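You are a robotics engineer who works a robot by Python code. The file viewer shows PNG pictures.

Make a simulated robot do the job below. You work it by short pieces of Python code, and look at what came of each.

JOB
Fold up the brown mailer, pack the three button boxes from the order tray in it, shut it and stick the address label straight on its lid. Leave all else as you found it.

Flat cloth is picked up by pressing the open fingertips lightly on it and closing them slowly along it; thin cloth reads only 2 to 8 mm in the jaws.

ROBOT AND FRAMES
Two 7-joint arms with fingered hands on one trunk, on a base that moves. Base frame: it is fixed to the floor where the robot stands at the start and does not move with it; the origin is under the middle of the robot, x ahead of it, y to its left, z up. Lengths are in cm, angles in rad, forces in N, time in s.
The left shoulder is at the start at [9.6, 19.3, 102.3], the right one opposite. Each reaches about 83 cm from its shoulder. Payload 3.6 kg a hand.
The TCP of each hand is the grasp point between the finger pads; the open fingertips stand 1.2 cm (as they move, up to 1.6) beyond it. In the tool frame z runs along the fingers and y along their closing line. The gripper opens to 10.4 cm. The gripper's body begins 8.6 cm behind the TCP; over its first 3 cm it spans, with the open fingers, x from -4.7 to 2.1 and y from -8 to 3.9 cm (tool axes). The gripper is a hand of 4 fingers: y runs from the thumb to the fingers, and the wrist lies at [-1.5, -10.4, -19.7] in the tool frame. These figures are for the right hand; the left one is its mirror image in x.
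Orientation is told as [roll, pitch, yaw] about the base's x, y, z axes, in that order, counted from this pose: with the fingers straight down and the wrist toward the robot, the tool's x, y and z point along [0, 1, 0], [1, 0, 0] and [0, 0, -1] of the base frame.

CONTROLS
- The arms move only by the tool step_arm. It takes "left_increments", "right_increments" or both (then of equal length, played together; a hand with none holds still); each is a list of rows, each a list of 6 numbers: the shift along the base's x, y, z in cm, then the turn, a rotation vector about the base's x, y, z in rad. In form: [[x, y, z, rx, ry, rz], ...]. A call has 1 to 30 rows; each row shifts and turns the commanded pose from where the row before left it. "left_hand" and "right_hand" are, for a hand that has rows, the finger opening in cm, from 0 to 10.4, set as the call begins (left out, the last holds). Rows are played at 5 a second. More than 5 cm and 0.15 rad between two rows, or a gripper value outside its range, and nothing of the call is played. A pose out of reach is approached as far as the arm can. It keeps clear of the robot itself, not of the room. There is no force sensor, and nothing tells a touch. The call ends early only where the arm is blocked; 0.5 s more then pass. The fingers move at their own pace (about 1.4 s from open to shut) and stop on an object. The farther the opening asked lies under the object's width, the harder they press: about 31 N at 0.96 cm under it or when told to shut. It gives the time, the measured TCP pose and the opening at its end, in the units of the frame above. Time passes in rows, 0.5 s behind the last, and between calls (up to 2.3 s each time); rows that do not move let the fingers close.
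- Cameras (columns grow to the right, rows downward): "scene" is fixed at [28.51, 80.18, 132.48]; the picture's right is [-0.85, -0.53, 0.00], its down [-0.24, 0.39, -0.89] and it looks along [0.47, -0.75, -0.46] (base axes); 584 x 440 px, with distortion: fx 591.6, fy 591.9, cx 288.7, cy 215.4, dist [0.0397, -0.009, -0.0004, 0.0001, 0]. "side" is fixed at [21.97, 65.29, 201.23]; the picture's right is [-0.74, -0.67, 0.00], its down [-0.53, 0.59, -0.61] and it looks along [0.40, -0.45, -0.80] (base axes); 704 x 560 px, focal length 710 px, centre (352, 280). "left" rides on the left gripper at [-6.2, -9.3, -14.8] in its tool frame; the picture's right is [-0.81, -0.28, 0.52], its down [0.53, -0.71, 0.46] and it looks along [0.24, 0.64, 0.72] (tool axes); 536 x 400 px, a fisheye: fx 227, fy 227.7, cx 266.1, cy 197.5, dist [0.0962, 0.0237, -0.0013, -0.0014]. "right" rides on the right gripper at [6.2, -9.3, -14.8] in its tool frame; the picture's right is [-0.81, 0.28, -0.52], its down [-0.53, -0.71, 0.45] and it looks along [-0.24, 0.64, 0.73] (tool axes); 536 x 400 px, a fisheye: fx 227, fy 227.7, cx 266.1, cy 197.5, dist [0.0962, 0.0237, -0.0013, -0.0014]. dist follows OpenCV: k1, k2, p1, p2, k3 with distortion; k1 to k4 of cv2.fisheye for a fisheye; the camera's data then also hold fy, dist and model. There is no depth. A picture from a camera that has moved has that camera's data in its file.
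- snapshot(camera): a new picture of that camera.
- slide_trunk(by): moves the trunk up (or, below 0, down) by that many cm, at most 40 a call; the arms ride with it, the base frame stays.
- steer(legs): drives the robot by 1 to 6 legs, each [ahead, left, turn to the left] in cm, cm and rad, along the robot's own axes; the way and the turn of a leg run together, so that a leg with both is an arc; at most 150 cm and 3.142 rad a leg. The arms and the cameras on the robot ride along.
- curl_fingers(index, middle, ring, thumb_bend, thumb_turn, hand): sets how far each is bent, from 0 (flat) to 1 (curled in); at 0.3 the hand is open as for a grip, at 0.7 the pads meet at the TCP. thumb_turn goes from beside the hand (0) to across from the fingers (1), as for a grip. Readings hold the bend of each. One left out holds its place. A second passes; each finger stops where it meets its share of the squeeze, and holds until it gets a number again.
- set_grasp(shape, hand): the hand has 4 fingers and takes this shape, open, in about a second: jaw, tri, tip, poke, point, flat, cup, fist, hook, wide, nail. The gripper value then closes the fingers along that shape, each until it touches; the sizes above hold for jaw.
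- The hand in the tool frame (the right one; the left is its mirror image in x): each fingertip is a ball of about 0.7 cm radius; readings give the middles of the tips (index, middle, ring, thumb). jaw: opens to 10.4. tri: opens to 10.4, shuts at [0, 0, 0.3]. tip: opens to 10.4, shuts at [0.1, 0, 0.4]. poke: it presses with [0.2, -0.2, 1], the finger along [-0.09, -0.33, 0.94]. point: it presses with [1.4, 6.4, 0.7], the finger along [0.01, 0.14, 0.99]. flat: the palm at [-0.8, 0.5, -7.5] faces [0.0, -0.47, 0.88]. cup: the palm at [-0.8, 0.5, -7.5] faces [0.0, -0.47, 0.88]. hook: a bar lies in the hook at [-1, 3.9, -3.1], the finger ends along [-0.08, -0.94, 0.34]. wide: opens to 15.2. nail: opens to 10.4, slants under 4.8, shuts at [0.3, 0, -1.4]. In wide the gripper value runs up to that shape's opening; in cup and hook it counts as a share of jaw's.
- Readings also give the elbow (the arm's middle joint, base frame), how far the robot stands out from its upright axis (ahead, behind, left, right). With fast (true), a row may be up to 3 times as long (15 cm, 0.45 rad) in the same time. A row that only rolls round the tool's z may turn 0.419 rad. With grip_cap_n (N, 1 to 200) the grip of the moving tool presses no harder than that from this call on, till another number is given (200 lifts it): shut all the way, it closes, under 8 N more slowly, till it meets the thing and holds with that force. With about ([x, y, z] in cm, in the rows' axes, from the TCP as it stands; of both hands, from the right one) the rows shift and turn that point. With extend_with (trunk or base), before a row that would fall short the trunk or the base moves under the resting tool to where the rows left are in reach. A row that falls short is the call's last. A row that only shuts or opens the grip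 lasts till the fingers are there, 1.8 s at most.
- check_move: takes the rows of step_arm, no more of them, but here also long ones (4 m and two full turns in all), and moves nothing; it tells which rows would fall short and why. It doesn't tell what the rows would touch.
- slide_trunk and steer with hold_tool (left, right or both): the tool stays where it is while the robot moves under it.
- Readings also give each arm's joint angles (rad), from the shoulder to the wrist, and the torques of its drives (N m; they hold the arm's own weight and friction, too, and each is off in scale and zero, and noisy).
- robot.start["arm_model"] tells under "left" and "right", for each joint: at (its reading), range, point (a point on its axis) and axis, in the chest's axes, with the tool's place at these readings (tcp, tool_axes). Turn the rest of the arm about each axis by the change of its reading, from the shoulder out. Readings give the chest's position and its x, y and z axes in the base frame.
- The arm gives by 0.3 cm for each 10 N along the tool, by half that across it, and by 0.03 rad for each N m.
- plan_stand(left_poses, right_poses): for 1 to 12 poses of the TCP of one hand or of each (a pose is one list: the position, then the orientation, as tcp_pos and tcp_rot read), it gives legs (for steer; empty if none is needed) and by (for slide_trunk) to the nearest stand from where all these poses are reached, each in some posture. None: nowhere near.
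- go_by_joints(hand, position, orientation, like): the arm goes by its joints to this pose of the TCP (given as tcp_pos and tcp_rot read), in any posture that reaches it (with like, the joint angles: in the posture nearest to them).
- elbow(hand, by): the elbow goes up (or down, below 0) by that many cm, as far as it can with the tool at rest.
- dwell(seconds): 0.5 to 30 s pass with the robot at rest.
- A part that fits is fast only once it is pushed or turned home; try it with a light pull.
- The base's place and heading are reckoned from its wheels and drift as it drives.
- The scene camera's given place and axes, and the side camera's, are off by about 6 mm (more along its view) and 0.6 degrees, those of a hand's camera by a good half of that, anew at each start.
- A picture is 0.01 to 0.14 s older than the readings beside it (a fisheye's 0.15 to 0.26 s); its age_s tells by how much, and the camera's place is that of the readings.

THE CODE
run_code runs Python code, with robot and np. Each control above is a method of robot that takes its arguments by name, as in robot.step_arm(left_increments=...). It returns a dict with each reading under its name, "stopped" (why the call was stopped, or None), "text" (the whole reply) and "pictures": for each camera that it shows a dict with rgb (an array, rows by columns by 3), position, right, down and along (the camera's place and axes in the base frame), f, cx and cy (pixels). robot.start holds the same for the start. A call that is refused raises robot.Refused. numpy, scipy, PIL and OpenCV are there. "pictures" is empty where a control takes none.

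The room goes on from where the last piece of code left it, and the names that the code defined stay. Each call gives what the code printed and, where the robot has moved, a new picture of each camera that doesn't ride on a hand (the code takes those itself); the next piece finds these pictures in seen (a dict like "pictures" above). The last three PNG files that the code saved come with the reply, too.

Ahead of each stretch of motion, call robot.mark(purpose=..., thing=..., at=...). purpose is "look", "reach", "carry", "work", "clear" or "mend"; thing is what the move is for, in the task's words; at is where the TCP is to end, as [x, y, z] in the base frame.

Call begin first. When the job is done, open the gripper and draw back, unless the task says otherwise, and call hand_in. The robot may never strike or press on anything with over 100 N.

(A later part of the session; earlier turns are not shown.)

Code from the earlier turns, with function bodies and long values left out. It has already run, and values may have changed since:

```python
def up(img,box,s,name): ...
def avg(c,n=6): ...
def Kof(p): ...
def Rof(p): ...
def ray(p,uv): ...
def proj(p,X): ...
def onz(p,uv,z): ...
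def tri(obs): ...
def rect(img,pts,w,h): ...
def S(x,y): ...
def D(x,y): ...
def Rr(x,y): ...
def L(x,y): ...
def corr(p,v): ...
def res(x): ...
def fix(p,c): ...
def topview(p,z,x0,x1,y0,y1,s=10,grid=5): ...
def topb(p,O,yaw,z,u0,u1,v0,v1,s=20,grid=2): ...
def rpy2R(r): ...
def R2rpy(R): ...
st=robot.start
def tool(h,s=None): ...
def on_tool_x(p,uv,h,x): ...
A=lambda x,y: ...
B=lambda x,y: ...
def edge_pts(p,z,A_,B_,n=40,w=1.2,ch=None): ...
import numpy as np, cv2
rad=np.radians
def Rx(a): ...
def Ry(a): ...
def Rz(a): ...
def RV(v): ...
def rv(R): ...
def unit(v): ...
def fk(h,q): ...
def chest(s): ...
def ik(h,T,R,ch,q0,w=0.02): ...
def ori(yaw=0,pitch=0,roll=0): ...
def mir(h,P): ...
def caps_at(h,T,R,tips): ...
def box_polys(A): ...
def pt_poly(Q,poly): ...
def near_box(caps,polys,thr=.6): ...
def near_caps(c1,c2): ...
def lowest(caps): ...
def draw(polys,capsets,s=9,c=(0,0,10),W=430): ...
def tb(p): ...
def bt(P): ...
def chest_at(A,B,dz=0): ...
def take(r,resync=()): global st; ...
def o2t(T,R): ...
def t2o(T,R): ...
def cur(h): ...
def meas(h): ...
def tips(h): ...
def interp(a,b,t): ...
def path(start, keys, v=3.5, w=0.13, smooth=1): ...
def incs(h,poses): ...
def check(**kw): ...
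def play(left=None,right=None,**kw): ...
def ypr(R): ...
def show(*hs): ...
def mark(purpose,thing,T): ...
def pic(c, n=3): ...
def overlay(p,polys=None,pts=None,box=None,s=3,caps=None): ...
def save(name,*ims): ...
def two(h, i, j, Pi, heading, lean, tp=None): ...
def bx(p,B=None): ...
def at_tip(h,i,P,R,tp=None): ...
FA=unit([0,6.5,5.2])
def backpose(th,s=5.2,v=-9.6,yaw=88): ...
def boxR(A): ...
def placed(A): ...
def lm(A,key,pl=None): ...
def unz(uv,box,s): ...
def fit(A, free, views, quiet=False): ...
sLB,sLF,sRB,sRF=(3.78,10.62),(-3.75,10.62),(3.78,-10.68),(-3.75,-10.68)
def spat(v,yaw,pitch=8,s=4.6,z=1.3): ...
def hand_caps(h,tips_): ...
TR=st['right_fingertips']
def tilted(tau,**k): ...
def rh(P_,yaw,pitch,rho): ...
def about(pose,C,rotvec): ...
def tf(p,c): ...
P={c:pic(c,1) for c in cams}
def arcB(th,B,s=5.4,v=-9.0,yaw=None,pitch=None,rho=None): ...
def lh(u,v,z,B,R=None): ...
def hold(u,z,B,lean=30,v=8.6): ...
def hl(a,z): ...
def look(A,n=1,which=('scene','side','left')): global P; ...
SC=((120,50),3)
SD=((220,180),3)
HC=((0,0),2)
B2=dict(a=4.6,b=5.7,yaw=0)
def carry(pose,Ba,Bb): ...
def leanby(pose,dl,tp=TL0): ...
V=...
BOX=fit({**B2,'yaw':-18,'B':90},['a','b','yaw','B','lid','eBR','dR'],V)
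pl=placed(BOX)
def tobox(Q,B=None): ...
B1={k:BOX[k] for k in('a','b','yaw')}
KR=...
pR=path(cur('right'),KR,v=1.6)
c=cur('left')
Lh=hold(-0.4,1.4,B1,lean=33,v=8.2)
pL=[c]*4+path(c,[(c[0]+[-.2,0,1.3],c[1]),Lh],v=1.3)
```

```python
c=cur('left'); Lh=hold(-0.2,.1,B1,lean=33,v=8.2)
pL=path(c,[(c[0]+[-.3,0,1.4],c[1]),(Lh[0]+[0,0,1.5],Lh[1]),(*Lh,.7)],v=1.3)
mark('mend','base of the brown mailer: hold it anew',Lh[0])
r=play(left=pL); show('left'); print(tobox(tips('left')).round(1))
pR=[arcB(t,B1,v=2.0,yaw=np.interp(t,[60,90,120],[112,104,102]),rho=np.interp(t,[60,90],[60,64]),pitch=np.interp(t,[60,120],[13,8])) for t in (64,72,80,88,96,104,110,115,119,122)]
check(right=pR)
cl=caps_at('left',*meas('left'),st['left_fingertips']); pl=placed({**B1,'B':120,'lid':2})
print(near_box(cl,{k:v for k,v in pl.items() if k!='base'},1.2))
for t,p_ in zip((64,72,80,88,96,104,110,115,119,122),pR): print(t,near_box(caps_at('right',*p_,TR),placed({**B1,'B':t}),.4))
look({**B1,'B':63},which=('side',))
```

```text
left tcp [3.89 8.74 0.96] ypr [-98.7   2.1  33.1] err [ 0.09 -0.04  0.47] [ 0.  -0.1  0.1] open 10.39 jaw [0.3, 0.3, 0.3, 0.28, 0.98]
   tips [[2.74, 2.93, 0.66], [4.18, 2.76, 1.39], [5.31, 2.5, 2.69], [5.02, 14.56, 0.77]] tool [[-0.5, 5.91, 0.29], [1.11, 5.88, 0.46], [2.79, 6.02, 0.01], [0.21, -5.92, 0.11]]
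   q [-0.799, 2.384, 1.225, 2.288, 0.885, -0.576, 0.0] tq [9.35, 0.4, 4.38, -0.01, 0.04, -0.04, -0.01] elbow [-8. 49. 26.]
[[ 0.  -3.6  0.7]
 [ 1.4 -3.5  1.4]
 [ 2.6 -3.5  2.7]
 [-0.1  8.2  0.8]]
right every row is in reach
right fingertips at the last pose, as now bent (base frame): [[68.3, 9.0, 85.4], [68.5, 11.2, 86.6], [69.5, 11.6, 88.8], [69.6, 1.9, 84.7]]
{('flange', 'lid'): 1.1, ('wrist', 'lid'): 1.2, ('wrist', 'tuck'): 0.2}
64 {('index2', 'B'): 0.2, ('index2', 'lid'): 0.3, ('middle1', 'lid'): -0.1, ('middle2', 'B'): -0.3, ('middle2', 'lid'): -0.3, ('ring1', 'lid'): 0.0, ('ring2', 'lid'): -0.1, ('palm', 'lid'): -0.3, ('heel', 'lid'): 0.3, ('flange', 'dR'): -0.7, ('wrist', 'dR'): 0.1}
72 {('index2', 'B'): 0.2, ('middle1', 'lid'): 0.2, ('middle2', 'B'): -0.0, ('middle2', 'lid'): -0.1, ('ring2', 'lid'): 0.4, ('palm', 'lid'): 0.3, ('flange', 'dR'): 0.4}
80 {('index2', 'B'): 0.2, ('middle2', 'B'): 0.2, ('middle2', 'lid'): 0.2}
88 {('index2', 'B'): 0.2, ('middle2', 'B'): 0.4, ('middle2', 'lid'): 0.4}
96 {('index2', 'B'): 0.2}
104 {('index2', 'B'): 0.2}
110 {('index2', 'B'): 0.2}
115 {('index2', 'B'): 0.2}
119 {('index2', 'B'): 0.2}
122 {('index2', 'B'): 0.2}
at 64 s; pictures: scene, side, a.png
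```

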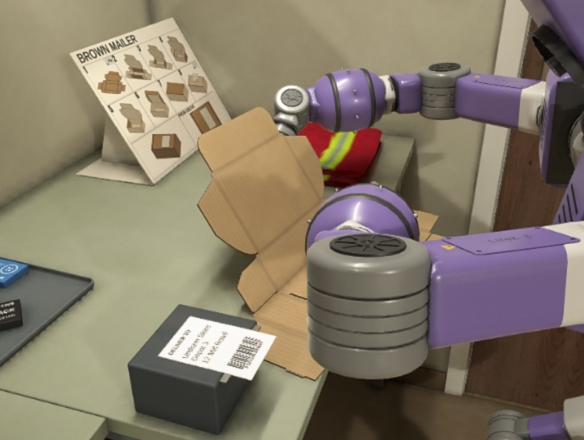

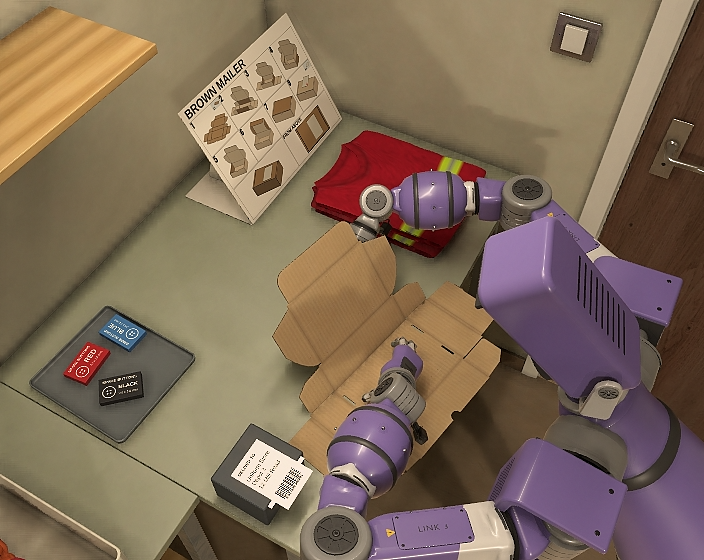

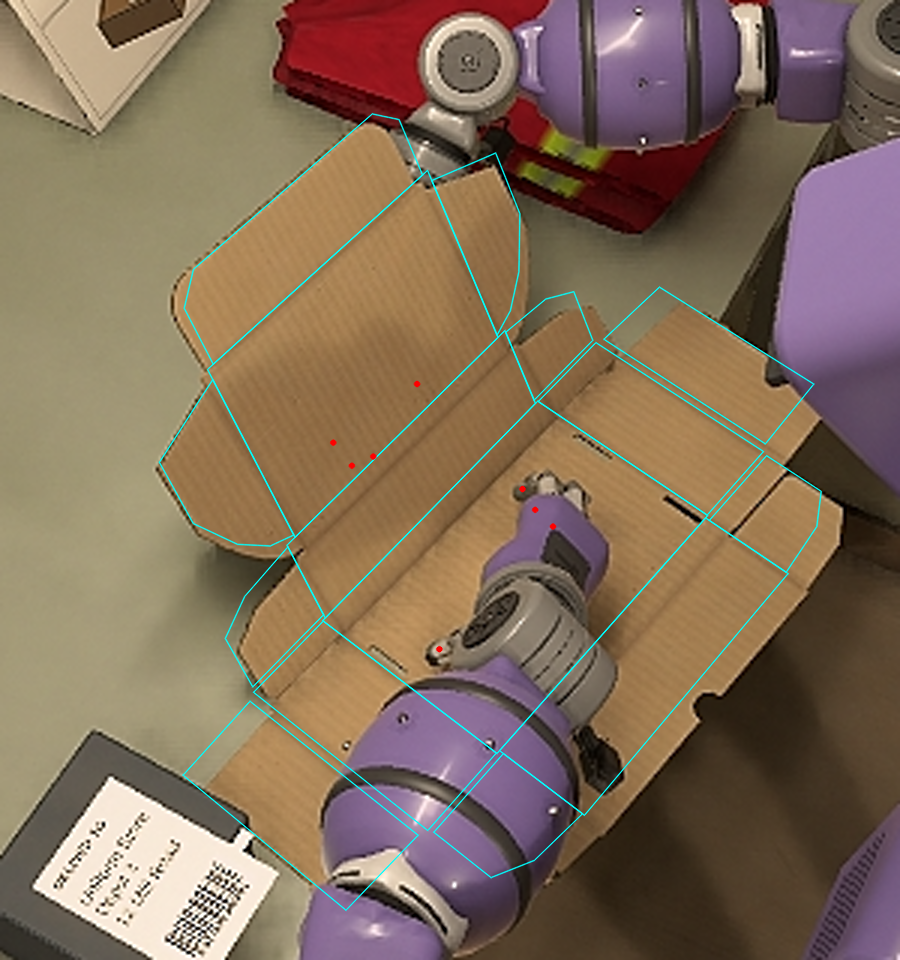

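```python
V=[(P['side'],*SD,[(sRB,(593,446)),(sRF,(683,509)),(sLB,(387,658)),(('dL',2),(156,470)),(('lid',2),(207,373)),(('lid',3),(303,551)),(('dR',2),(492,167)),((-12.7,0),(700,698)),(('eBL',4),(268,698)),(('eBL',3),(237,652)),(('F',1),(809,590)),((-7.25,-11.1),(732,535))]),
   (P['scene'],(0,0),1,[(('dL',2),(197,204)),(('lid',2),(211,175)),(('lid',3),(256,254)),(('eBL',4),(250,312)),(('iL',1),(316,379))])]
BOX=fit({**B1,'B':56},['a','b','yaw','B','lid','dR'],V)
pl=placed(BOX)
print(near_box(caps_at('right',*meas('right'),TR),pl,1.0)); print(tobox(tips('left')).round(1))
save('a.png',overlay(P['right'],pl,None,None,2)); save('b.png',overlay(P['left'],pl,None,None,2))
```

```text
{'a': 1.71, 'b': 6.9, 'yaw': -11.9, 'B': 50.33, 'lid': 6.98, 'dR': 0.06} res cm [0.1 0.  0.2 0.1 0.4 0.2 0.2 0.1 0.3 0.2 0.1 0.2 0.1 0.3 0.1 0.4 0.1]
{('middle1', 'lid'): 0.5, ('middle2', 'B'): 0.8, ('middle2', 'lid'): 0.5, ('ring1', 'lid'): 0.4, ('ring2', 'lid'): 0.4, ('palm', 'lid'): -0.1, ('heel', 'lid'): 0.4, ('heel', 'dR'): 0.8, ('flange', 'lid'): 0.7, ('flange', 'dR'): -0.4}
[[ 1.8 -3.7  0.7]
 [ 3.3 -3.5  1.4]
 [ 4.4 -3.6  2.7]
 [ 1.7  8.2  0.8]]
at 64 s; pictures: a.png, b.png
```

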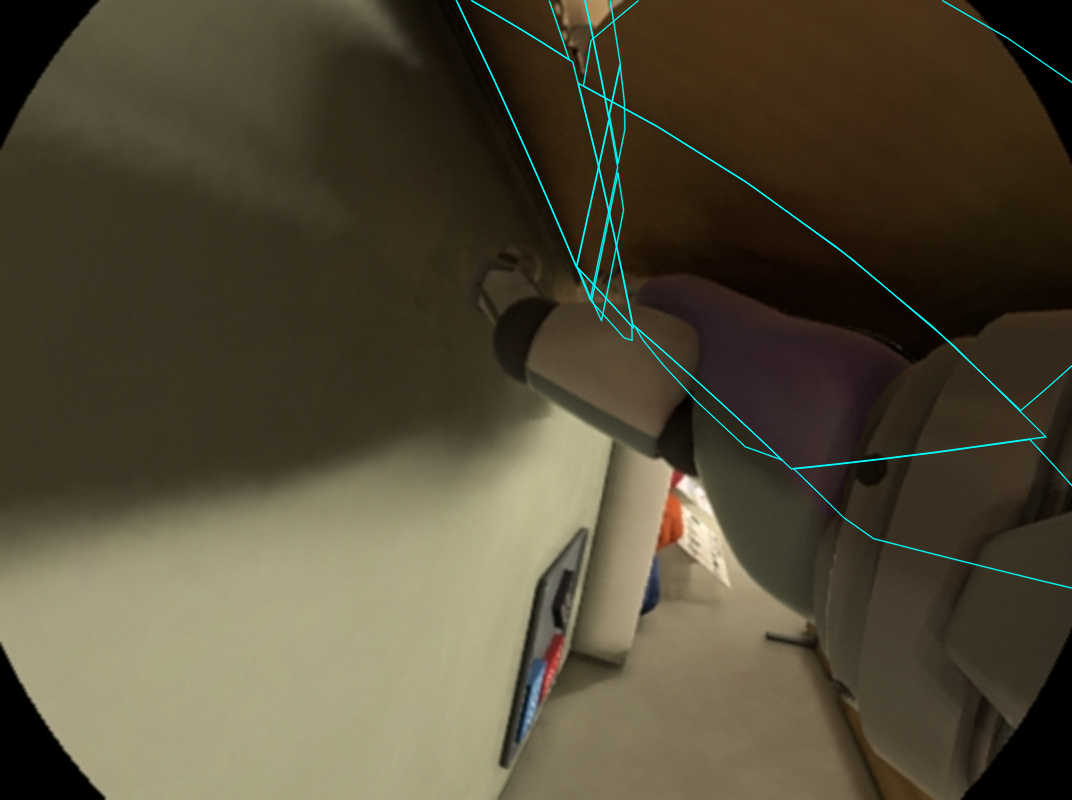

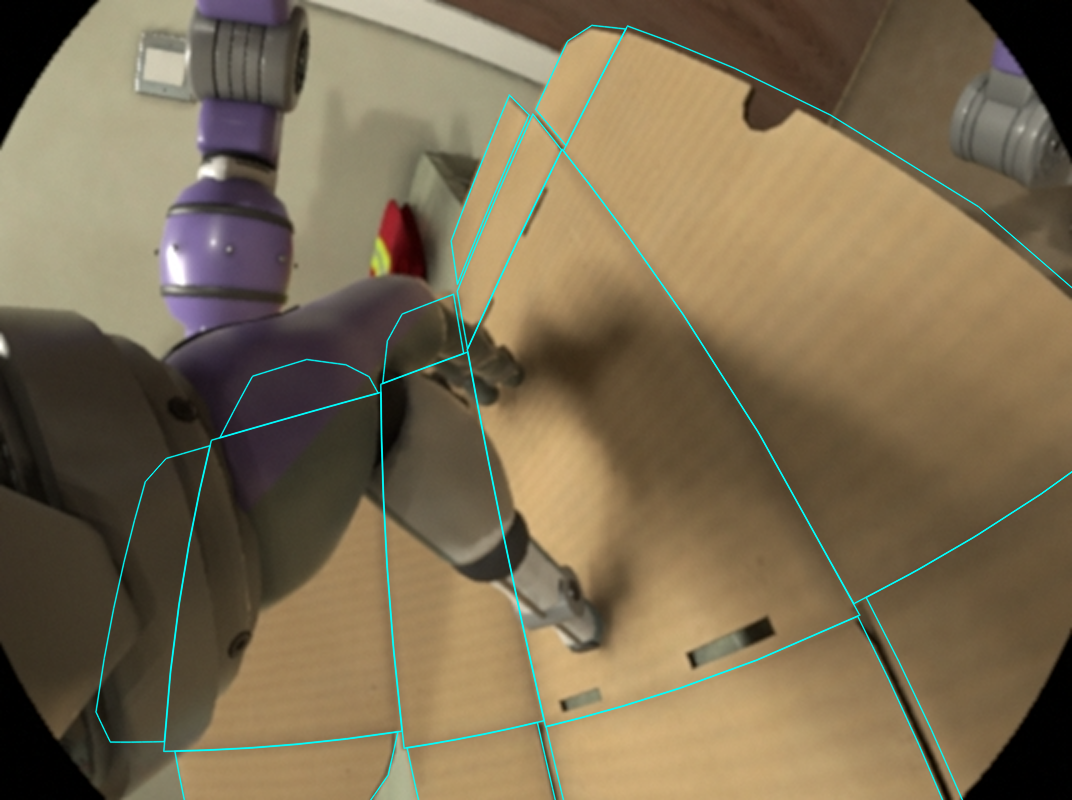

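```python
B1={k:BOX[k] for k in('a','b','yaw')}; B3=dict(a=5.4,b=6.2,yaw=-9)
cr=cur('right')
for v_,yw in [(1.5,110),(-1,108),(-3,106)]:
    Rb=arcB(47,B3,v=v_,yaw=yw,rho=56,pitch=14)
    print(v_,(Rb[0]+Rb[1]@TR[0]).round(1),near_box(caps_at('right',*Rb,TR),placed({**B3,'B':50,'lid':7}),.3),lowest(caps_at('right',*Rb,TR)))
    print(robot.check_move(right_increments=incs('right',path(cr,[Rb],v=1.5)))['text'][:200])
```

```text
1.5 [17.   5.9  3.5] {('middle1', 'lid'): -0.2, ('middle2', 'B'): -0.1, ('middle2', 'lid'): -0.2, ('ring1', 'lid'): -0.2, ('ring2', 'lid'): -0.1, ('palm', 'lid'): -0.9, ('palm', 'dR'): 0.2, ('heel', 'lid'): -0.5, ('heel', 'dR'): -0.4, ('flange', 'dR'): -2.0, ('wrist', 'dR'): 0.0} (2.3, 'thumb2')
every row is in reach
right fingertips at the last pose, as now bent (base frame): [[76.6, 9.3, 83.7], [76.8, 11.5, 85.0], [78.0, 11.9, 87.0], [78.6, 2.5, 82.4]]
-1 [16.6  3.4  3.5] {('index1', 'lid'): 0.2, ('index2', 'lid'): 0.3, ('middle1', 'lid'): -0.3, ('middle2', 'B'): -0.0, ('middle2', 'lid'): -0.2, ('ring1', 'lid'): -0.2, ('ring2', 'lid'): -0.1, ('palm', 'lid'): -1.1, ('palm', 'dR'): -0.7, ('heel', 'dR'): -0.8, ('heel', 'lid'): -0.2, ('flange', 'dR'): -1.9} (2.3, 'thumb2')
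every row is in reach
right fingertips at the last pose, as now bent (base frame): [[76.8, 6.8, 83.7], [77.0, 9.0, 85.0], [78.3, 9.3, 87.0], [78.5, -0.1, 82.4]]
-3 [16.3  1.4  3.5] {('index1', 'lid'): 0.1, ('index1', 'dR'): 0.1, ('index2', 'B'): 0.2, ('index2', 'lid'): 0.2, ('middle1', 'lid'): -0.3, ('middle2', 'B'): 0.0, ('middle2', 'lid'): -0.3, ('ring1', 'lid'): -0.2, ('ring2', 'lid'): -0.2, ('palm', 'lid'): -1.3, ('palm', 'dR'): -1.2, ('heel', 'dR'): -1.2, ('flange', 'dR'): -0.4} (2.3, 'thumb2')
every row is in reach
right fingertips at the last pose, as now bent (base frame): [[77.0, 4.8, 83.7], [77.2, 6.9, 85.0], [78.5, 7.3, 87.0], [78.4, -2.1, 82.3]]
at 64 s; pictures: scene, side
```

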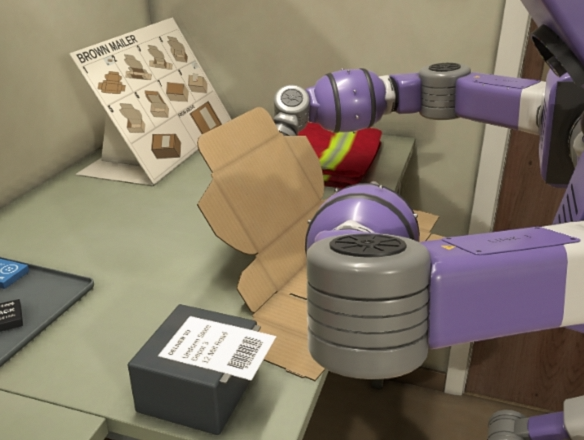

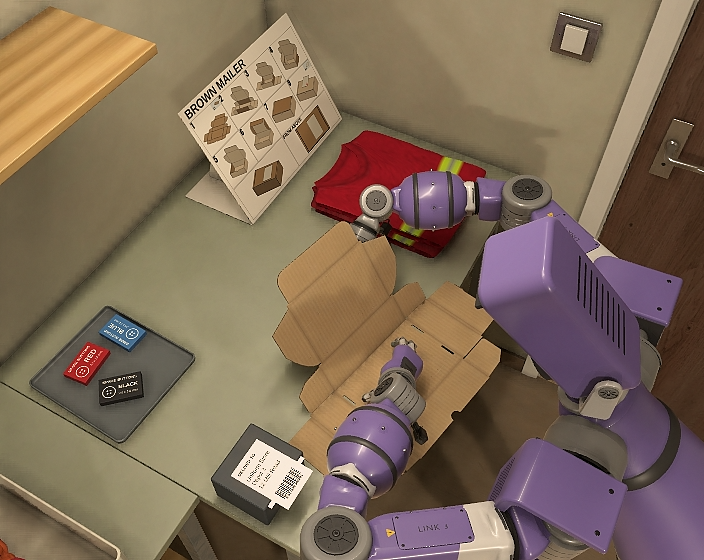

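```python
Rb=arcB(47,B3,v=1.0,yaw=110,rho=56,pitch=14); Rb=(Rb[0]+[1.3,0,0],Rb[1])
txt=robot.check_move(right_increments=incs('right',path(cr,[Rb],v=1.5)))['text']; print(txt[:200])
c=cur('left'); Lb=carry(c,B1,B3)
n=6; ss=[.12,.33,.56,.79,.94,1]
if 'every row' in txt:
    mark('mend','brown mailer: slide it back from the edge',Lb[0])
    r=play(left=[interp(c,Lb,s_) for s_ in ss],right=[interp(cr,Rb,min(1,s_*1.15)) for s_ in ss]); show()
    look({**B3,'B':50,'lid':7},which=('side','left'))
```

```text
every row is in reach
right fingertips at the last pose, as now bent (base frame): [[77.9, 9.1, 83.7], [78.1, 11.2, 85.0], [79.3, 11.7, 87.0], [79.9, 2.3, 82.3]]
left tcp [7.52 8.08 1.07] ypr [-95.9   2.1  33.1] err [ 0.12 -0.11  0.58] [ 0.  -0.1 -0.1] open 9.57 jaw [0.32, 0.3, 0.3, 0.34, 0.98]
   tips [[6.59, 2.3, 0.81], [8.09, 2.12, 1.5], [9.24, 1.91, 2.8], [8.24, 14.15, 0.74]] tool [[-0.53, 5.83, 0.22], [1.11, 5.88, 0.46], [2.79, 6.02, 0.01], [0.02, -6.12, 0.15]]
   q [-0.782, 2.442, 1.227, 2.171, 0.941, -0.555, -0.017] tq [9.0, -0.12, 3.39, -0.3, -0.06, 0.17, 0.11] elbow [-7. 47. 26.]
right tcp [26.34 -0.06  2.98] ypr [132.4  -1.  -49.1] err [-0.18  0.01  0.12] [-0.2 -0.5  0.2] open 5.81 fingers [0.01, 0.0, 0.0, 1.0, 0.19]
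   tips [[18.07, 5.33, 3.59], [18.66, 7.32, 4.86], [19.97, 7.5, 6.91], [18.41, -1.93, 2.31]] tool [[1.04, 9.54, -2.38], [-1.1, 10.6, -1.88], [-3.35, 9.81, -2.39], [5.12, 3.97, -4.98]]
   q [-1.023, 2.562, 1.534, 0.922, 2.571, -1.178, -2.557] tq [17.23, -2.01, 4.26, 0.9, 0.69, 0.22, 0.17] elbow [ -5. -24.  20.]
at 67 s; pictures: scene, side, a.png, b.png
```

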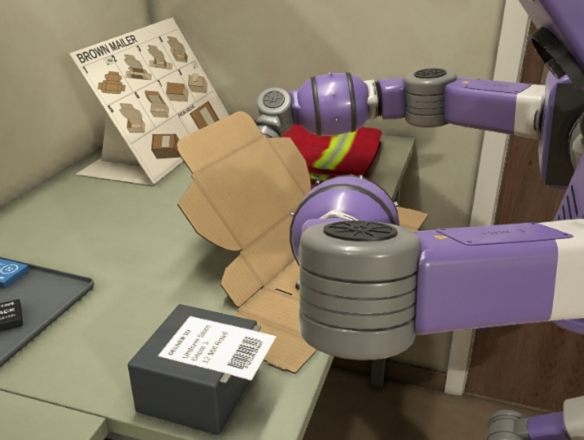

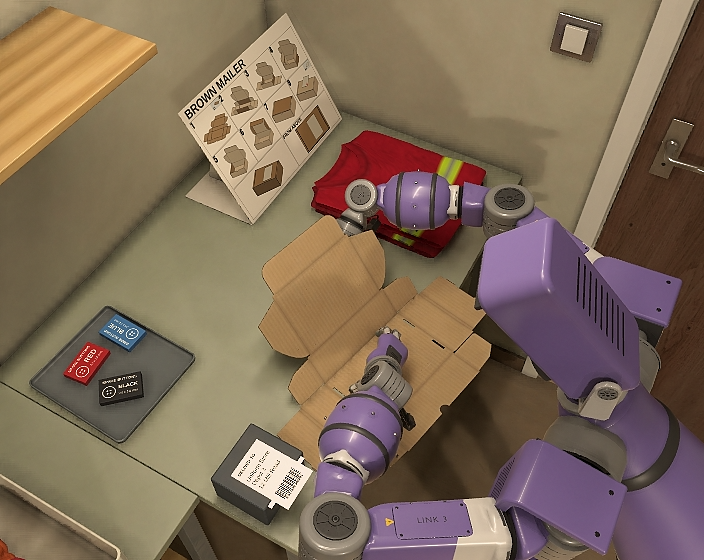

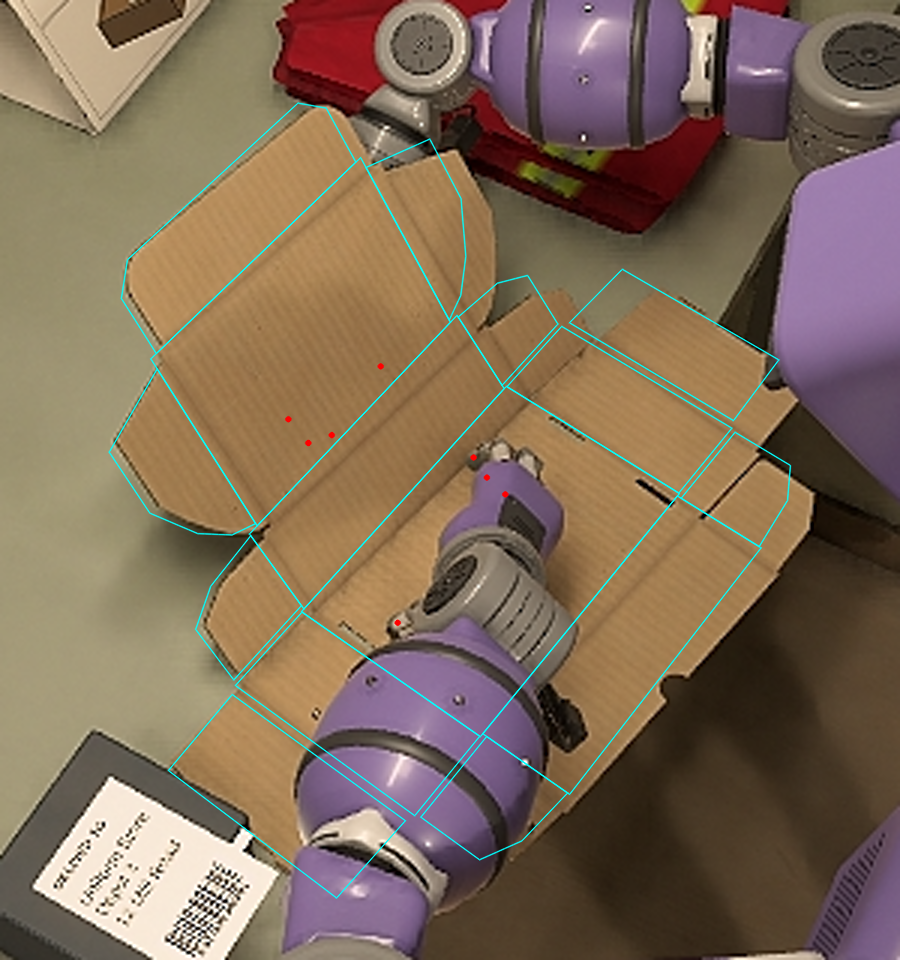

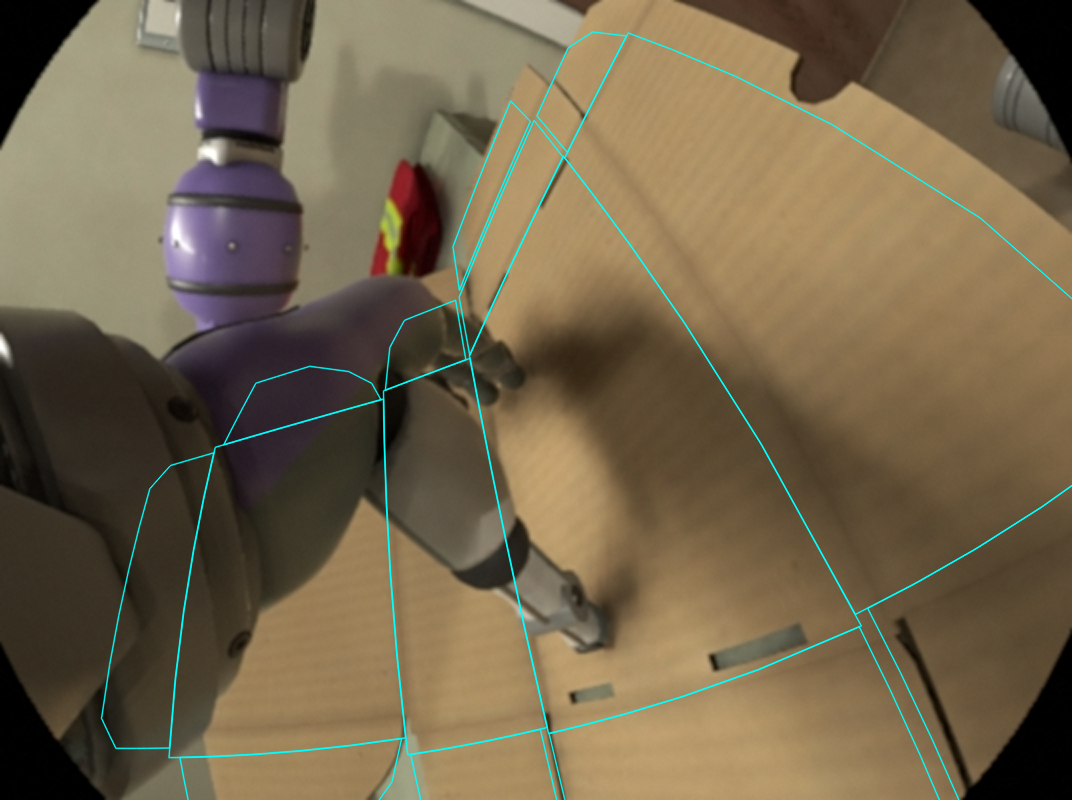

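```python
V=[(P['side'],*SD,[(sRB,(567,429)),(sRF,(657,493)),(sLB,(353,633)),(('dL',2),(113,446)),(('lid',2),(160,357)),(('lid',3),(268,527)),(('dR',2),(458,151)),((-12.7,0),(667,680)),(('eBL',4),(238,674)),(('eBL',3),(205,627)),(('F',1),(778,574)),((-7.25,-11.1),(702,517))]),
   (P['scene'],(0,0),1,[(('dL',2),(177,206)),(('lid',2),(193,176)),(('lid',3),(240,252)),(('eBL',4),(238,306)),(('iL',1),(296,373))]),
   (P['left'],*HC,[(sLB,(592,692)),(sLF,(757,648)),(sRF,(554,183)),((-7.25,11.0),(901,622))])]
BOX=fit({**B3,'B':50},['a','b','yaw','B','lid','dR'],V)
pl=placed(BOX)
print(near_box(caps_at('right',*meas('right'),TR),pl,1.5)); print(tobox(tips('left')).round(1))
for k in ['base','iL','iR']: print(k,pl[k].round(1).tolist())
save('a.png',overlay(P['right'],pl,None,None,2))
```

```text
{'a': 3.98, 'b': 6.47, 'yaw': -12.57, 'B': 40.16, 'lid': 13.85, 'dR': 6.05} res cm [0.1 0.1 0.5 0.2 0.3 0.2 0.2 0.1 0.3 0.3 0.2 0.  0.3 0.2 0.1 0.3 0.1 0.2
 0.2 0.1 0.1]
{('index1', 'lid'): 1.3, ('index2', 'B'): 1.3, ('index2', 'lid'): 1.2, ('middle1', 'lid'): 0.5, ('middle2', 'B'): 1.3, ('middle2', 'lid'): 0.6, ('ring1', 'lid'): 0.5, ('ring2', 'lid'): 0.5, ('palm', 'lid'): -0.2, ('palm', 'dR'): 1.4, ('heel', 'lid'): 0.3, ('heel', 'dR'): 0.7, ('heel', 'tuck'): 1.3, ('flange', 'lid'): 0.3, ('flange', 'dR'): -0.3, ('flange', 'tuck'): 0.7, ('wrist', 'dR'): 1.3}
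[[ 3.5 -3.5  0.8]
 [ 5.  -3.3  1.5]
 [ 6.1 -3.3  2.8]
 [ 2.5  8.4  0.7]]
base [[-5.4, -2.9, 0.2], [8.5, -6.0, 0.2], [13.4, 15.8, 0.2], [-0.6, 19.0, 0.2]]
iL [[1.3, 25.9, 0.2], [2.9, 32.0, 0.2], [15.8, 29.1, 0.2], [14.7, 22.9, 0.2]]
iR [[-6.7, -10.0, 0.2], [-7.8, -16.2, 0.2], [5.0, -19.1, 0.2], [6.7, -13.0, 0.2]]
at 67 s; pictures: a.png
```

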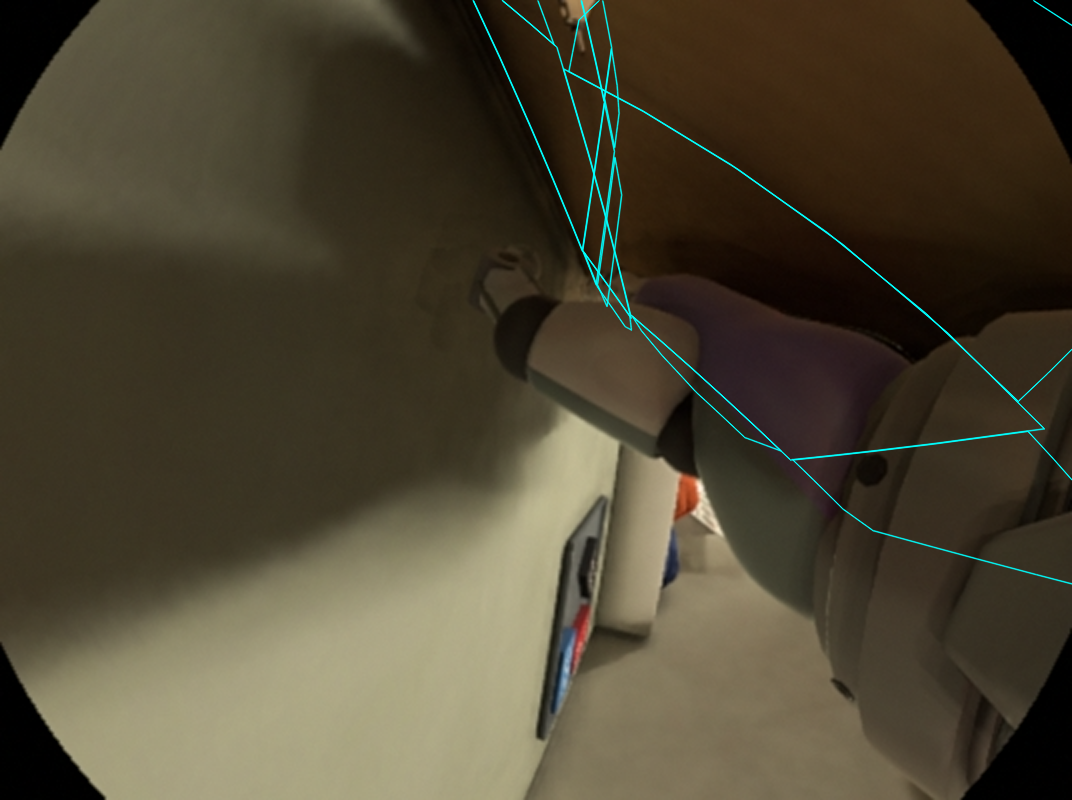

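```python
B1={k:BOX[k] for k in('a','b','yaw')}
cr=cur('right')
KR=[rh([16.2,-2,3.0],96,13,50),rh([14.0,-9,3.6],88,10,38),rh([11.5,-15.0,5.5],80,8,22),rh([5,-17.5,7.5],76,10,10)]
pR=path(cr,KR,v=2.2)
for T,R in pR:
    cs=caps_at('right',T,R,TR)
    over=[min(a[2],b[2])-r_ for n,a,b,r_ in cs if min(a[1],b[1])-r_<-21.5 and max(a[0],b[0])+r_>7]
    print((T+R@TR[0]).round(1),lowest(cs),'over shirt',round(min(over+[99]),1),near_box(cs,{k:v for k,v in pl.items() if k in('oR','iR')},.5))
txt=robot.check_move(right_increments=incs('right',pR))['text']; print(txt[:200])
```

```text
[18.1  5.   3.4] (2.29, 'thumb2') over shirt 11.1 {}
[17.8  3.9  3.4] (2.25, 'thumb2') over shirt 6.4 {}
[17.4  2.4  3.3] (2.21, 'thumb2') over shirt 6.4 {}
[17.   1.   3.2] (2.16, 'thumb2') over shirt 6.4 {}
[16.6 -0.5  3.1] (2.12, 'thumb2') over shirt 6.4 {}
[16.2 -2.   3.1] (2.15, 'thumb2') over shirt 6.5 {}
[15.7 -3.4  3.2] (2.34, 'thumb2') over shirt 6.9 {}
[15.3 -4.7  3.3] (2.58, 'index2') over shirt 7.3 {}
[14.8 -6.1  3.4] (2.7, 'index2') over shirt 7.8 {}
[14.4 -7.6  3.5] (2.8, 'index2') over shirt 6.9 {}
[14.  -8.9  3.7] (2.98, 'index2') over shirt 4.5 {}
[ 13.5 -10.1   4. ] (3.32, 'index2') over shirt 4.0 {}
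[ 12.9 -11.3   4.4] (3.73, 'index2') over shirt 4.5 {}
[ 12.4 -12.5   4.8] (4.11, 'index2') over shirt 4.8 {}
[ 12.  -13.7   5.2] (4.46, 'index2') over shirt 5.3 {}
[ 11.3 -14.8   5.5] (4.81, 'index2') over shirt 5.8 {}
[ 10.2 -15.5   5.9] (5.21, 'index2') over shirt 6.2 {}
[  8.9 -15.9   6.3] (5.62, 'index2') over shirt 7.6 {}
[  7.6 -16.4   6.7] (6.02, 'index2') over shirt 8.0 {}
[  6.3 -17.    7.1] (6.41, 'index2') over shirt 7.3 {}
[  5.3 -17.4   7.4] (6.69, 'index2') over shirt 7.4 {}
[  5.  -17.5   7.5] (6.78, 'index2') over shirt 7.5 {}
every row is in reach
right fingertips at the last pose, as now bent (base frame): [[70.0, -16.3, 87.8], [72.1, -15.0, 87.8], [74.3, -15.7, 88.5], [66.2, -22.3, 88.7]]
at 67 s; pictures: scene, side
```

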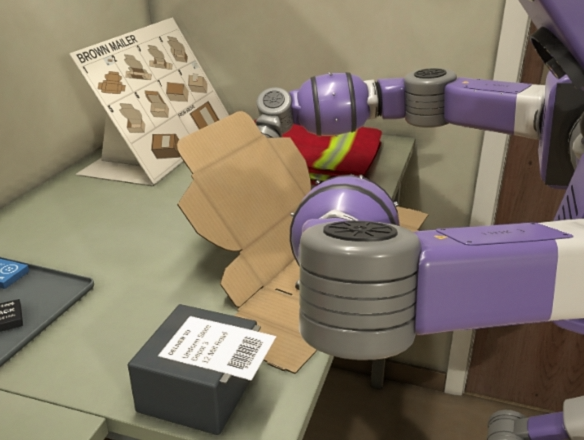

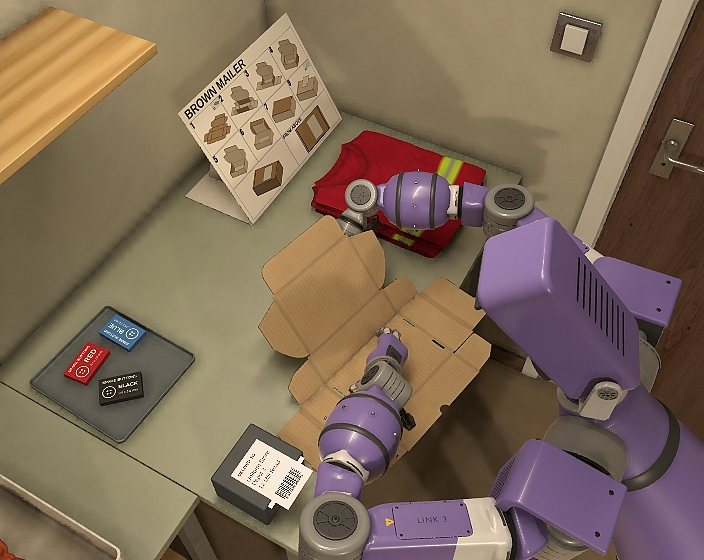

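```python
KR=[rh([16.2,-2,3.2],96,12,50),rh([14.0,-9,4.3],88,7,36),rh([11.5,-15.3,5.8],80,7,20),rh([6,-17.5,7.5],76,10,10)]
pR=path(cr,KR,v=2.2,w=.14)
mark('reach','front wall of the brown mailer',KR[-1][0])
r=play(right=pR); show()
look({**B1,'B':25,'lid':0},which=('scene','side','right'))
```

```text
left tcp [7.37 8.12 1.17] ypr [-96.    2.5  33.2] err [-0.02 -0.06  0.68] [-0.4 -0.2 -0.1] open 9.19 jaw [0.35, 0.3, 0.3, 0.38, 0.98]
   tips [[6.51, 2.97, 0.75], [7.94, 2.17, 1.65], [9.08, 1.97, 2.96], [8.09, 14.02, 0.78]] tool [[-0.63, 5.19, 0.37], [1.11, 5.88, 0.46], [2.79, 6.02, 0.01], [0.01, -5.95, 0.16]]
   q [-0.784, 2.438, 1.23, 2.171, 0.939, -0.546, -0.019] tq [8.06, 1.2, 1.86, 0.2, 0.54, -0.27, 0.2] elbow [-7. 47. 26.]
right tcp [  5.97 -26.88   3.95] ypr [82.6  9.1 -9.2] err [-0.27 -0.13  0.13] [-0.4 -0.3  0.3] open 5.81 fingers [0.01, 0.0, 0.0, 1.0, 0.19]
   tips [[5.74, -17.7, 7.62], [8.05, -16.92, 7.64], [10.06, -18.1, 8.36], [0.59, -22.88, 8.62]] tool [[1.04, 9.54, -2.38], [-1.1, 10.6, -1.88], [-3.35, 9.81, -2.39], [5.12, 3.97, -4.98]]
   q [-0.688, 1.688, 1.258, 1.557, 2.395, -1.237, -1.557] tq [8.18, 1.78, 5.29, 0.61, 0.72, 0.25, 0.09] elbow [-26. -40.  23.]
at 74 s; pictures: scene, side, a.png, b.png, c.png
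```

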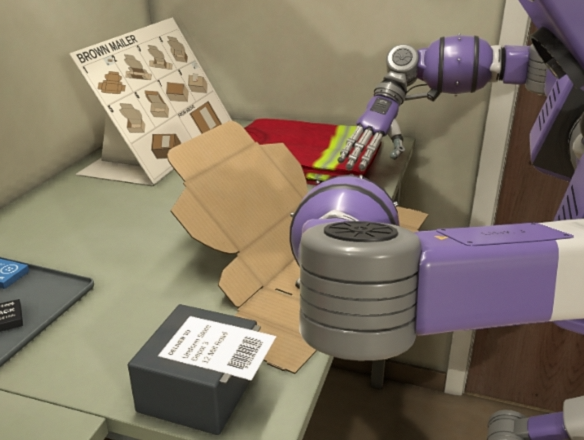

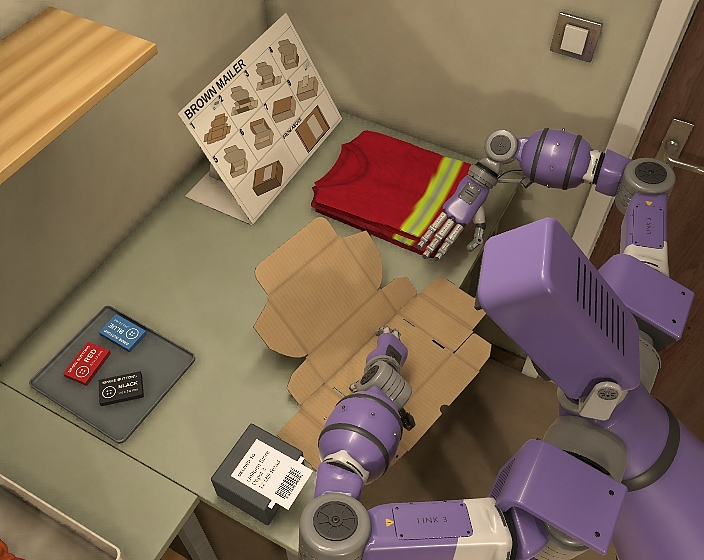

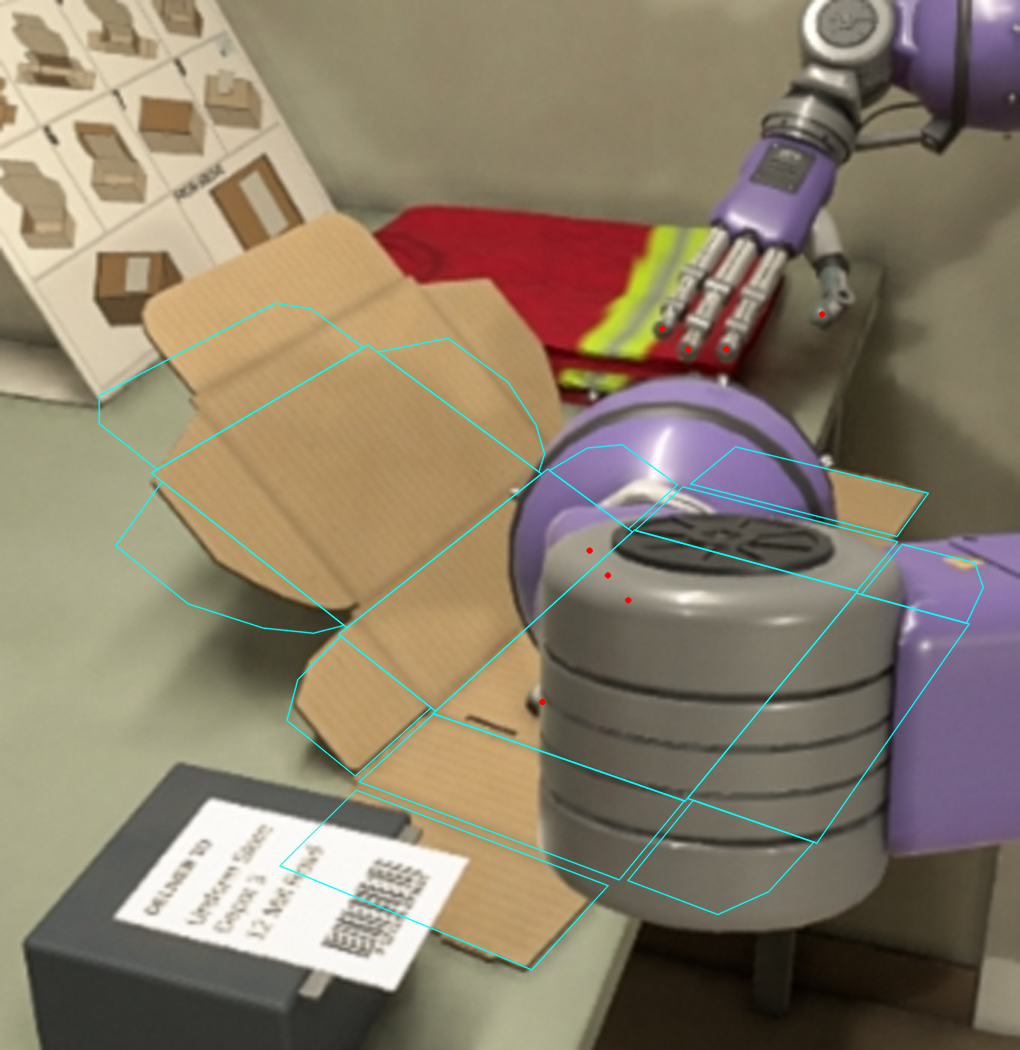

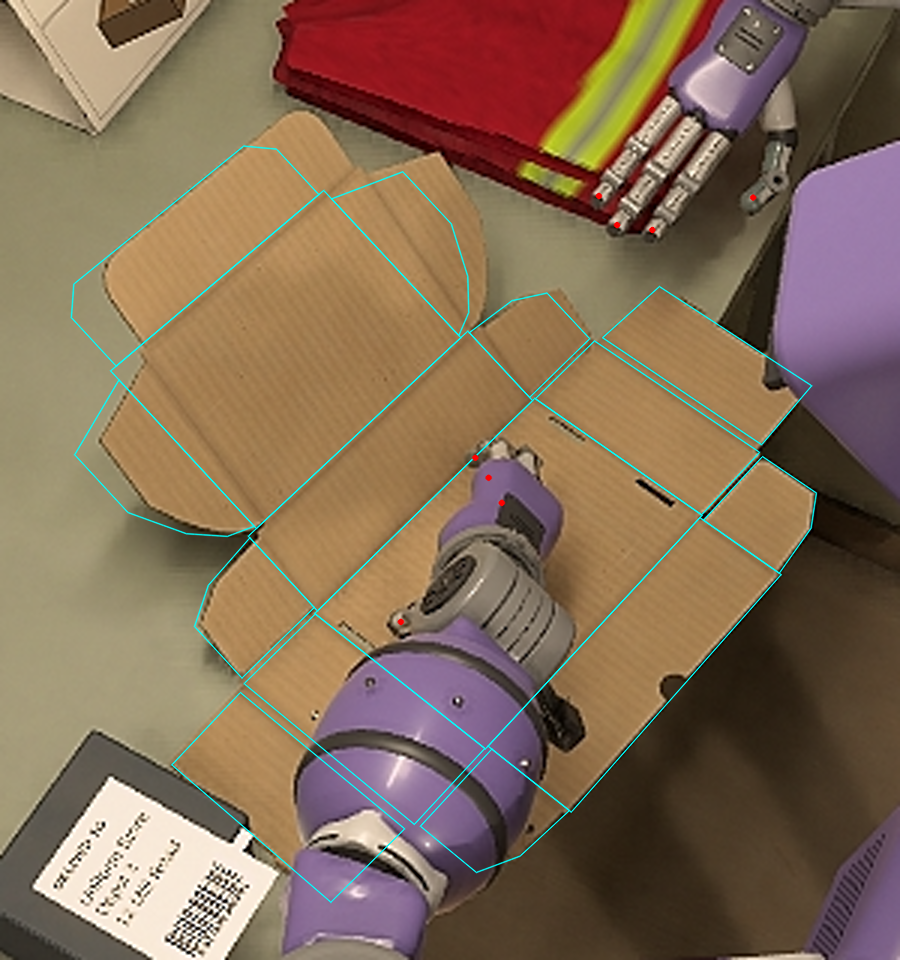

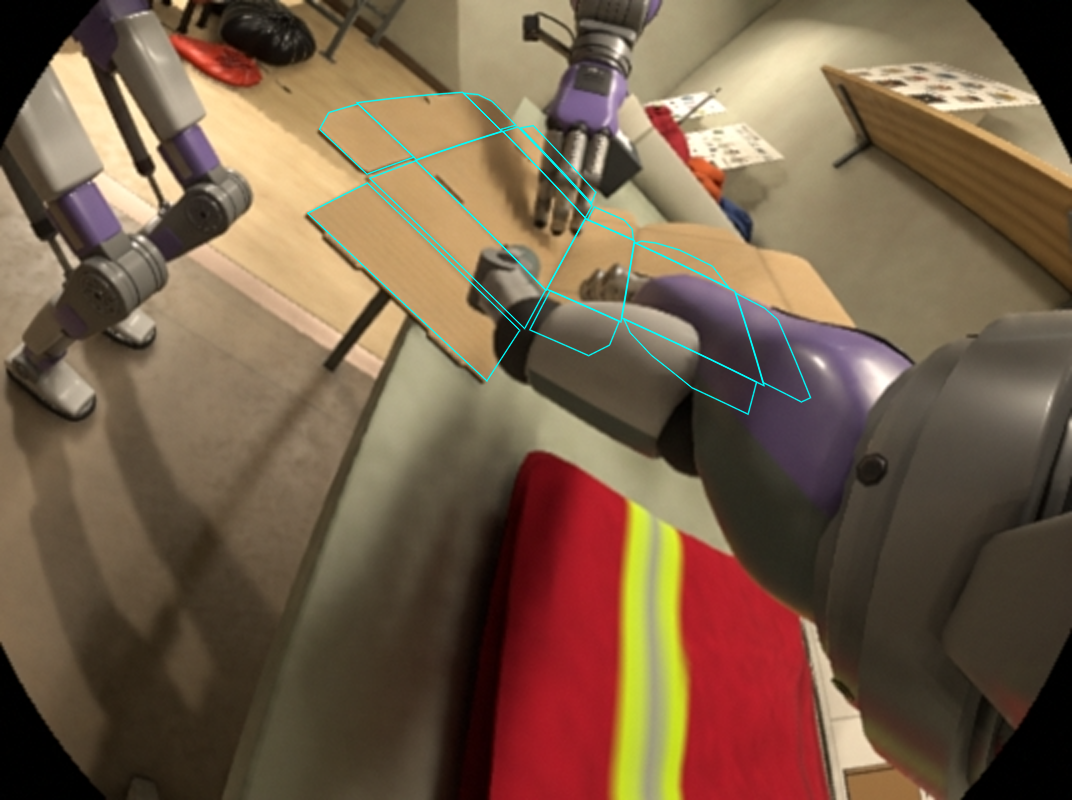

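```python
V=[(P['side'],*SD,[(sRB,(567,429)),(sRF,(657,493)),(sLB,(357,635)),(('dL',2),(99,440)),(('lid',2),(145,353)),(('lid',3),(260,529)),(('dR',2),(441,153)),((-12.7,0),(667,680)),(('eBL',4),(240,674)),(('eBL',3),(200,626)),(('F',1),(778,574)),((-7.25,-11.1),(702,517)),(('eBR',3),(557,291)),(('eBR',4),(590,336))]),
   (P['scene'],*SC,[(('dL',2),(152,484)),(('lid',2),(192,401)),(('lid',3),(356,606)),(('eBL',4),(352,772)),(('eBL',3),(294,705)),(('iL',1),(531,969)),(('dR',2),(490,281)),(sLB,(491,725))])]
BOX=fit({**B1,'B':36},['a','b','yaw','B','lid','dR','eBR'],V)
save('a.png',overlay(P['scene'],placed(BOX),None,(150,110,330,330),5))
print(st['chest position'],st['chest axes'])
```

```text
{'a': 3.99, 'b': 6.5, 'yaw': -12.8, 'B': 37.67, 'lid': 7.15, 'dR': 3.21, 'eBR': 1.27} res cm [0.1 0.1 0.2 0.  0.3 0.4 0.3 0.1 0.2 0.2 0.2 0.  0.2 0.2 0.2 0.1 0.2 0.2
 0.1 0.1 0.1 0.2]
[25.76, 2.0, 104.16] [[0.7854, 0.1782, -0.5928], [-0.2213, 0.9752, 0.0], [0.5781, 0.1312, 0.8054]]
at 74 s; pictures: a.png
```

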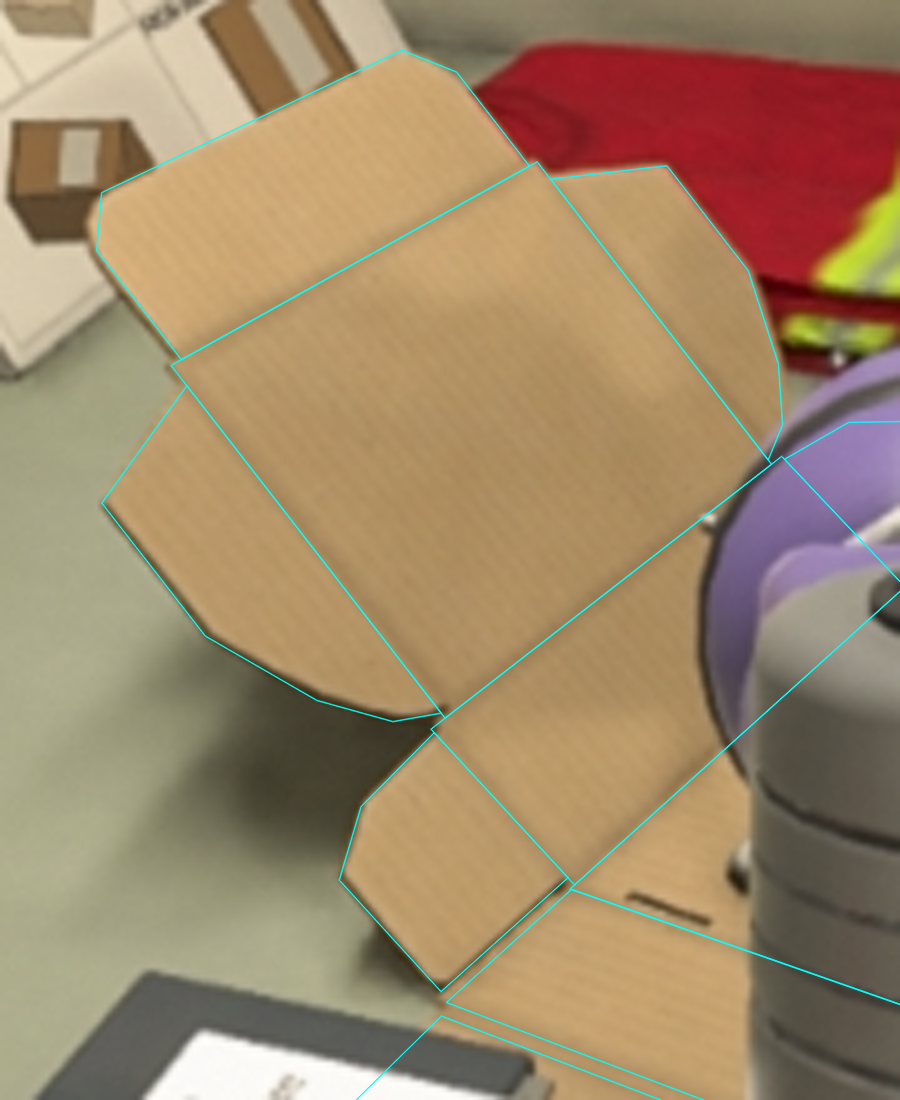

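```python
B1={k:BOX[k] for k in('a','b','yaw')}
TR=st['right_fingertips']
def rt(i,P_,yaw,pitch,rho=0): return at_tip('right',i,P_,ori(yaw,pitch)@RV(-FA*rad(rho)),TR)
def arcF(th,B,v=-8,s=5.1,yaw=None,pitch=None,rho=0,off=.9):
    t=rad(th); yaw=np.interp(th,[0,90,140],[82,76,78]) if yaw is None else yaw
    pitch=np.interp(th,[0,45,90,140],[38,36,26,14]) if pitch is None else pitch
    return rt(2,bx([-7.15-s*np.cos(t)-off*np.sin(t),v,.12+s*np.sin(t)-off*np.cos(t)],B),yaw+B['yaw'],pitch,rho)
def spin(B,da,C):
    Q=Rz(rad(da)); c=Q@(np.array([B['a'],B['b'],0])-C)+C; return dict(a=c[0],b=c[1],yaw=B['yaw']+da)
Cth=tips('left')[3]*[1,1,0]
B4=spin(B1,10,Cth); print(B4)
cr=cur('right')
app=path(cr,[rt(2,[-7.5,-16,5.5],72,24),rt(2,[-11.5,-12.5,-1.0],70,36),rt(2,bx([-12.4,-17,-2.6],B1),82+B1['yaw'],38),rt(2,bx([-12.3,-8.3,-2.2],B1),82+B1['yaw'],38)],v=2.6)
st1=[(th,spin(B1,da,Cth)) for th,da in [(0,0),(12,0),(24,0),(36,0),(48,0),(58,.5),(66,2),(73,4),(80,6),(86,8),(91,9.5),(94,10)]]
arc=[arcF(th,B) for th,B in st1]
cl=caps_at('left',*meas('left'),st['left_fingertips']); pl=placed(BOX)
for p_ in app:
    x=near_box(caps_at('right',*p_,TR),pl,.7)
    if x: print((p_[0]+p_[1]@TR[2]).round(1),x)
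for (th,B),p_ in zip(st1,arc):
    cs=caps_at('right',*p_,TR); print(th,near_box(cs,placed({**B,'F':th}),.1),near_caps(cs,cl))
print(len(app)); check(right=app+arc)
```

```text
{'a': np.float64(5.358212192646534), 'b': np.float64(5.902915305294899), 'yaw': -2.8000000000000007}
0 {} (13.2, 'ring2', 'palm')
12 {} (12.7, 'ring2', 'palm')
24 {} (12.1, 'ring2', 'palm')
36 {} (11.4, 'ring2', 'palm')
48 {} (10.6, 'ring2', 'palm')
58 {} (9.9, 'ring2', 'palm')
66 {} (9.3, 'ring2', 'palm')
73 {} (8.8, 'ring2', 'palm')
80 {} (8.3, 'ring2', 'palm')
86 {} (7.9, 'ring2', 'index1')
91 {} (7.5, 'ring2', 'index1')
94 {} (7.3, 'ring2', 'index1')
21
right right hand would fall short: row 25 (row 25: joint 4 at its end (1 is at the shoulder); short by 1.3 cm and 0.035 rad; another posture of the arm reaches the last pose; with extend_with the robot looks for a place from which the rows are in reach)
right fingertips at the last pose, as now bent (base frame): [[54.4, -2.5, 85.4], [56.7, -1.4, 85.4], [58.8, -2.5, 85.5], [50.0, -8.3, 85.3]]
at 76 s; pictures: scene, side
```

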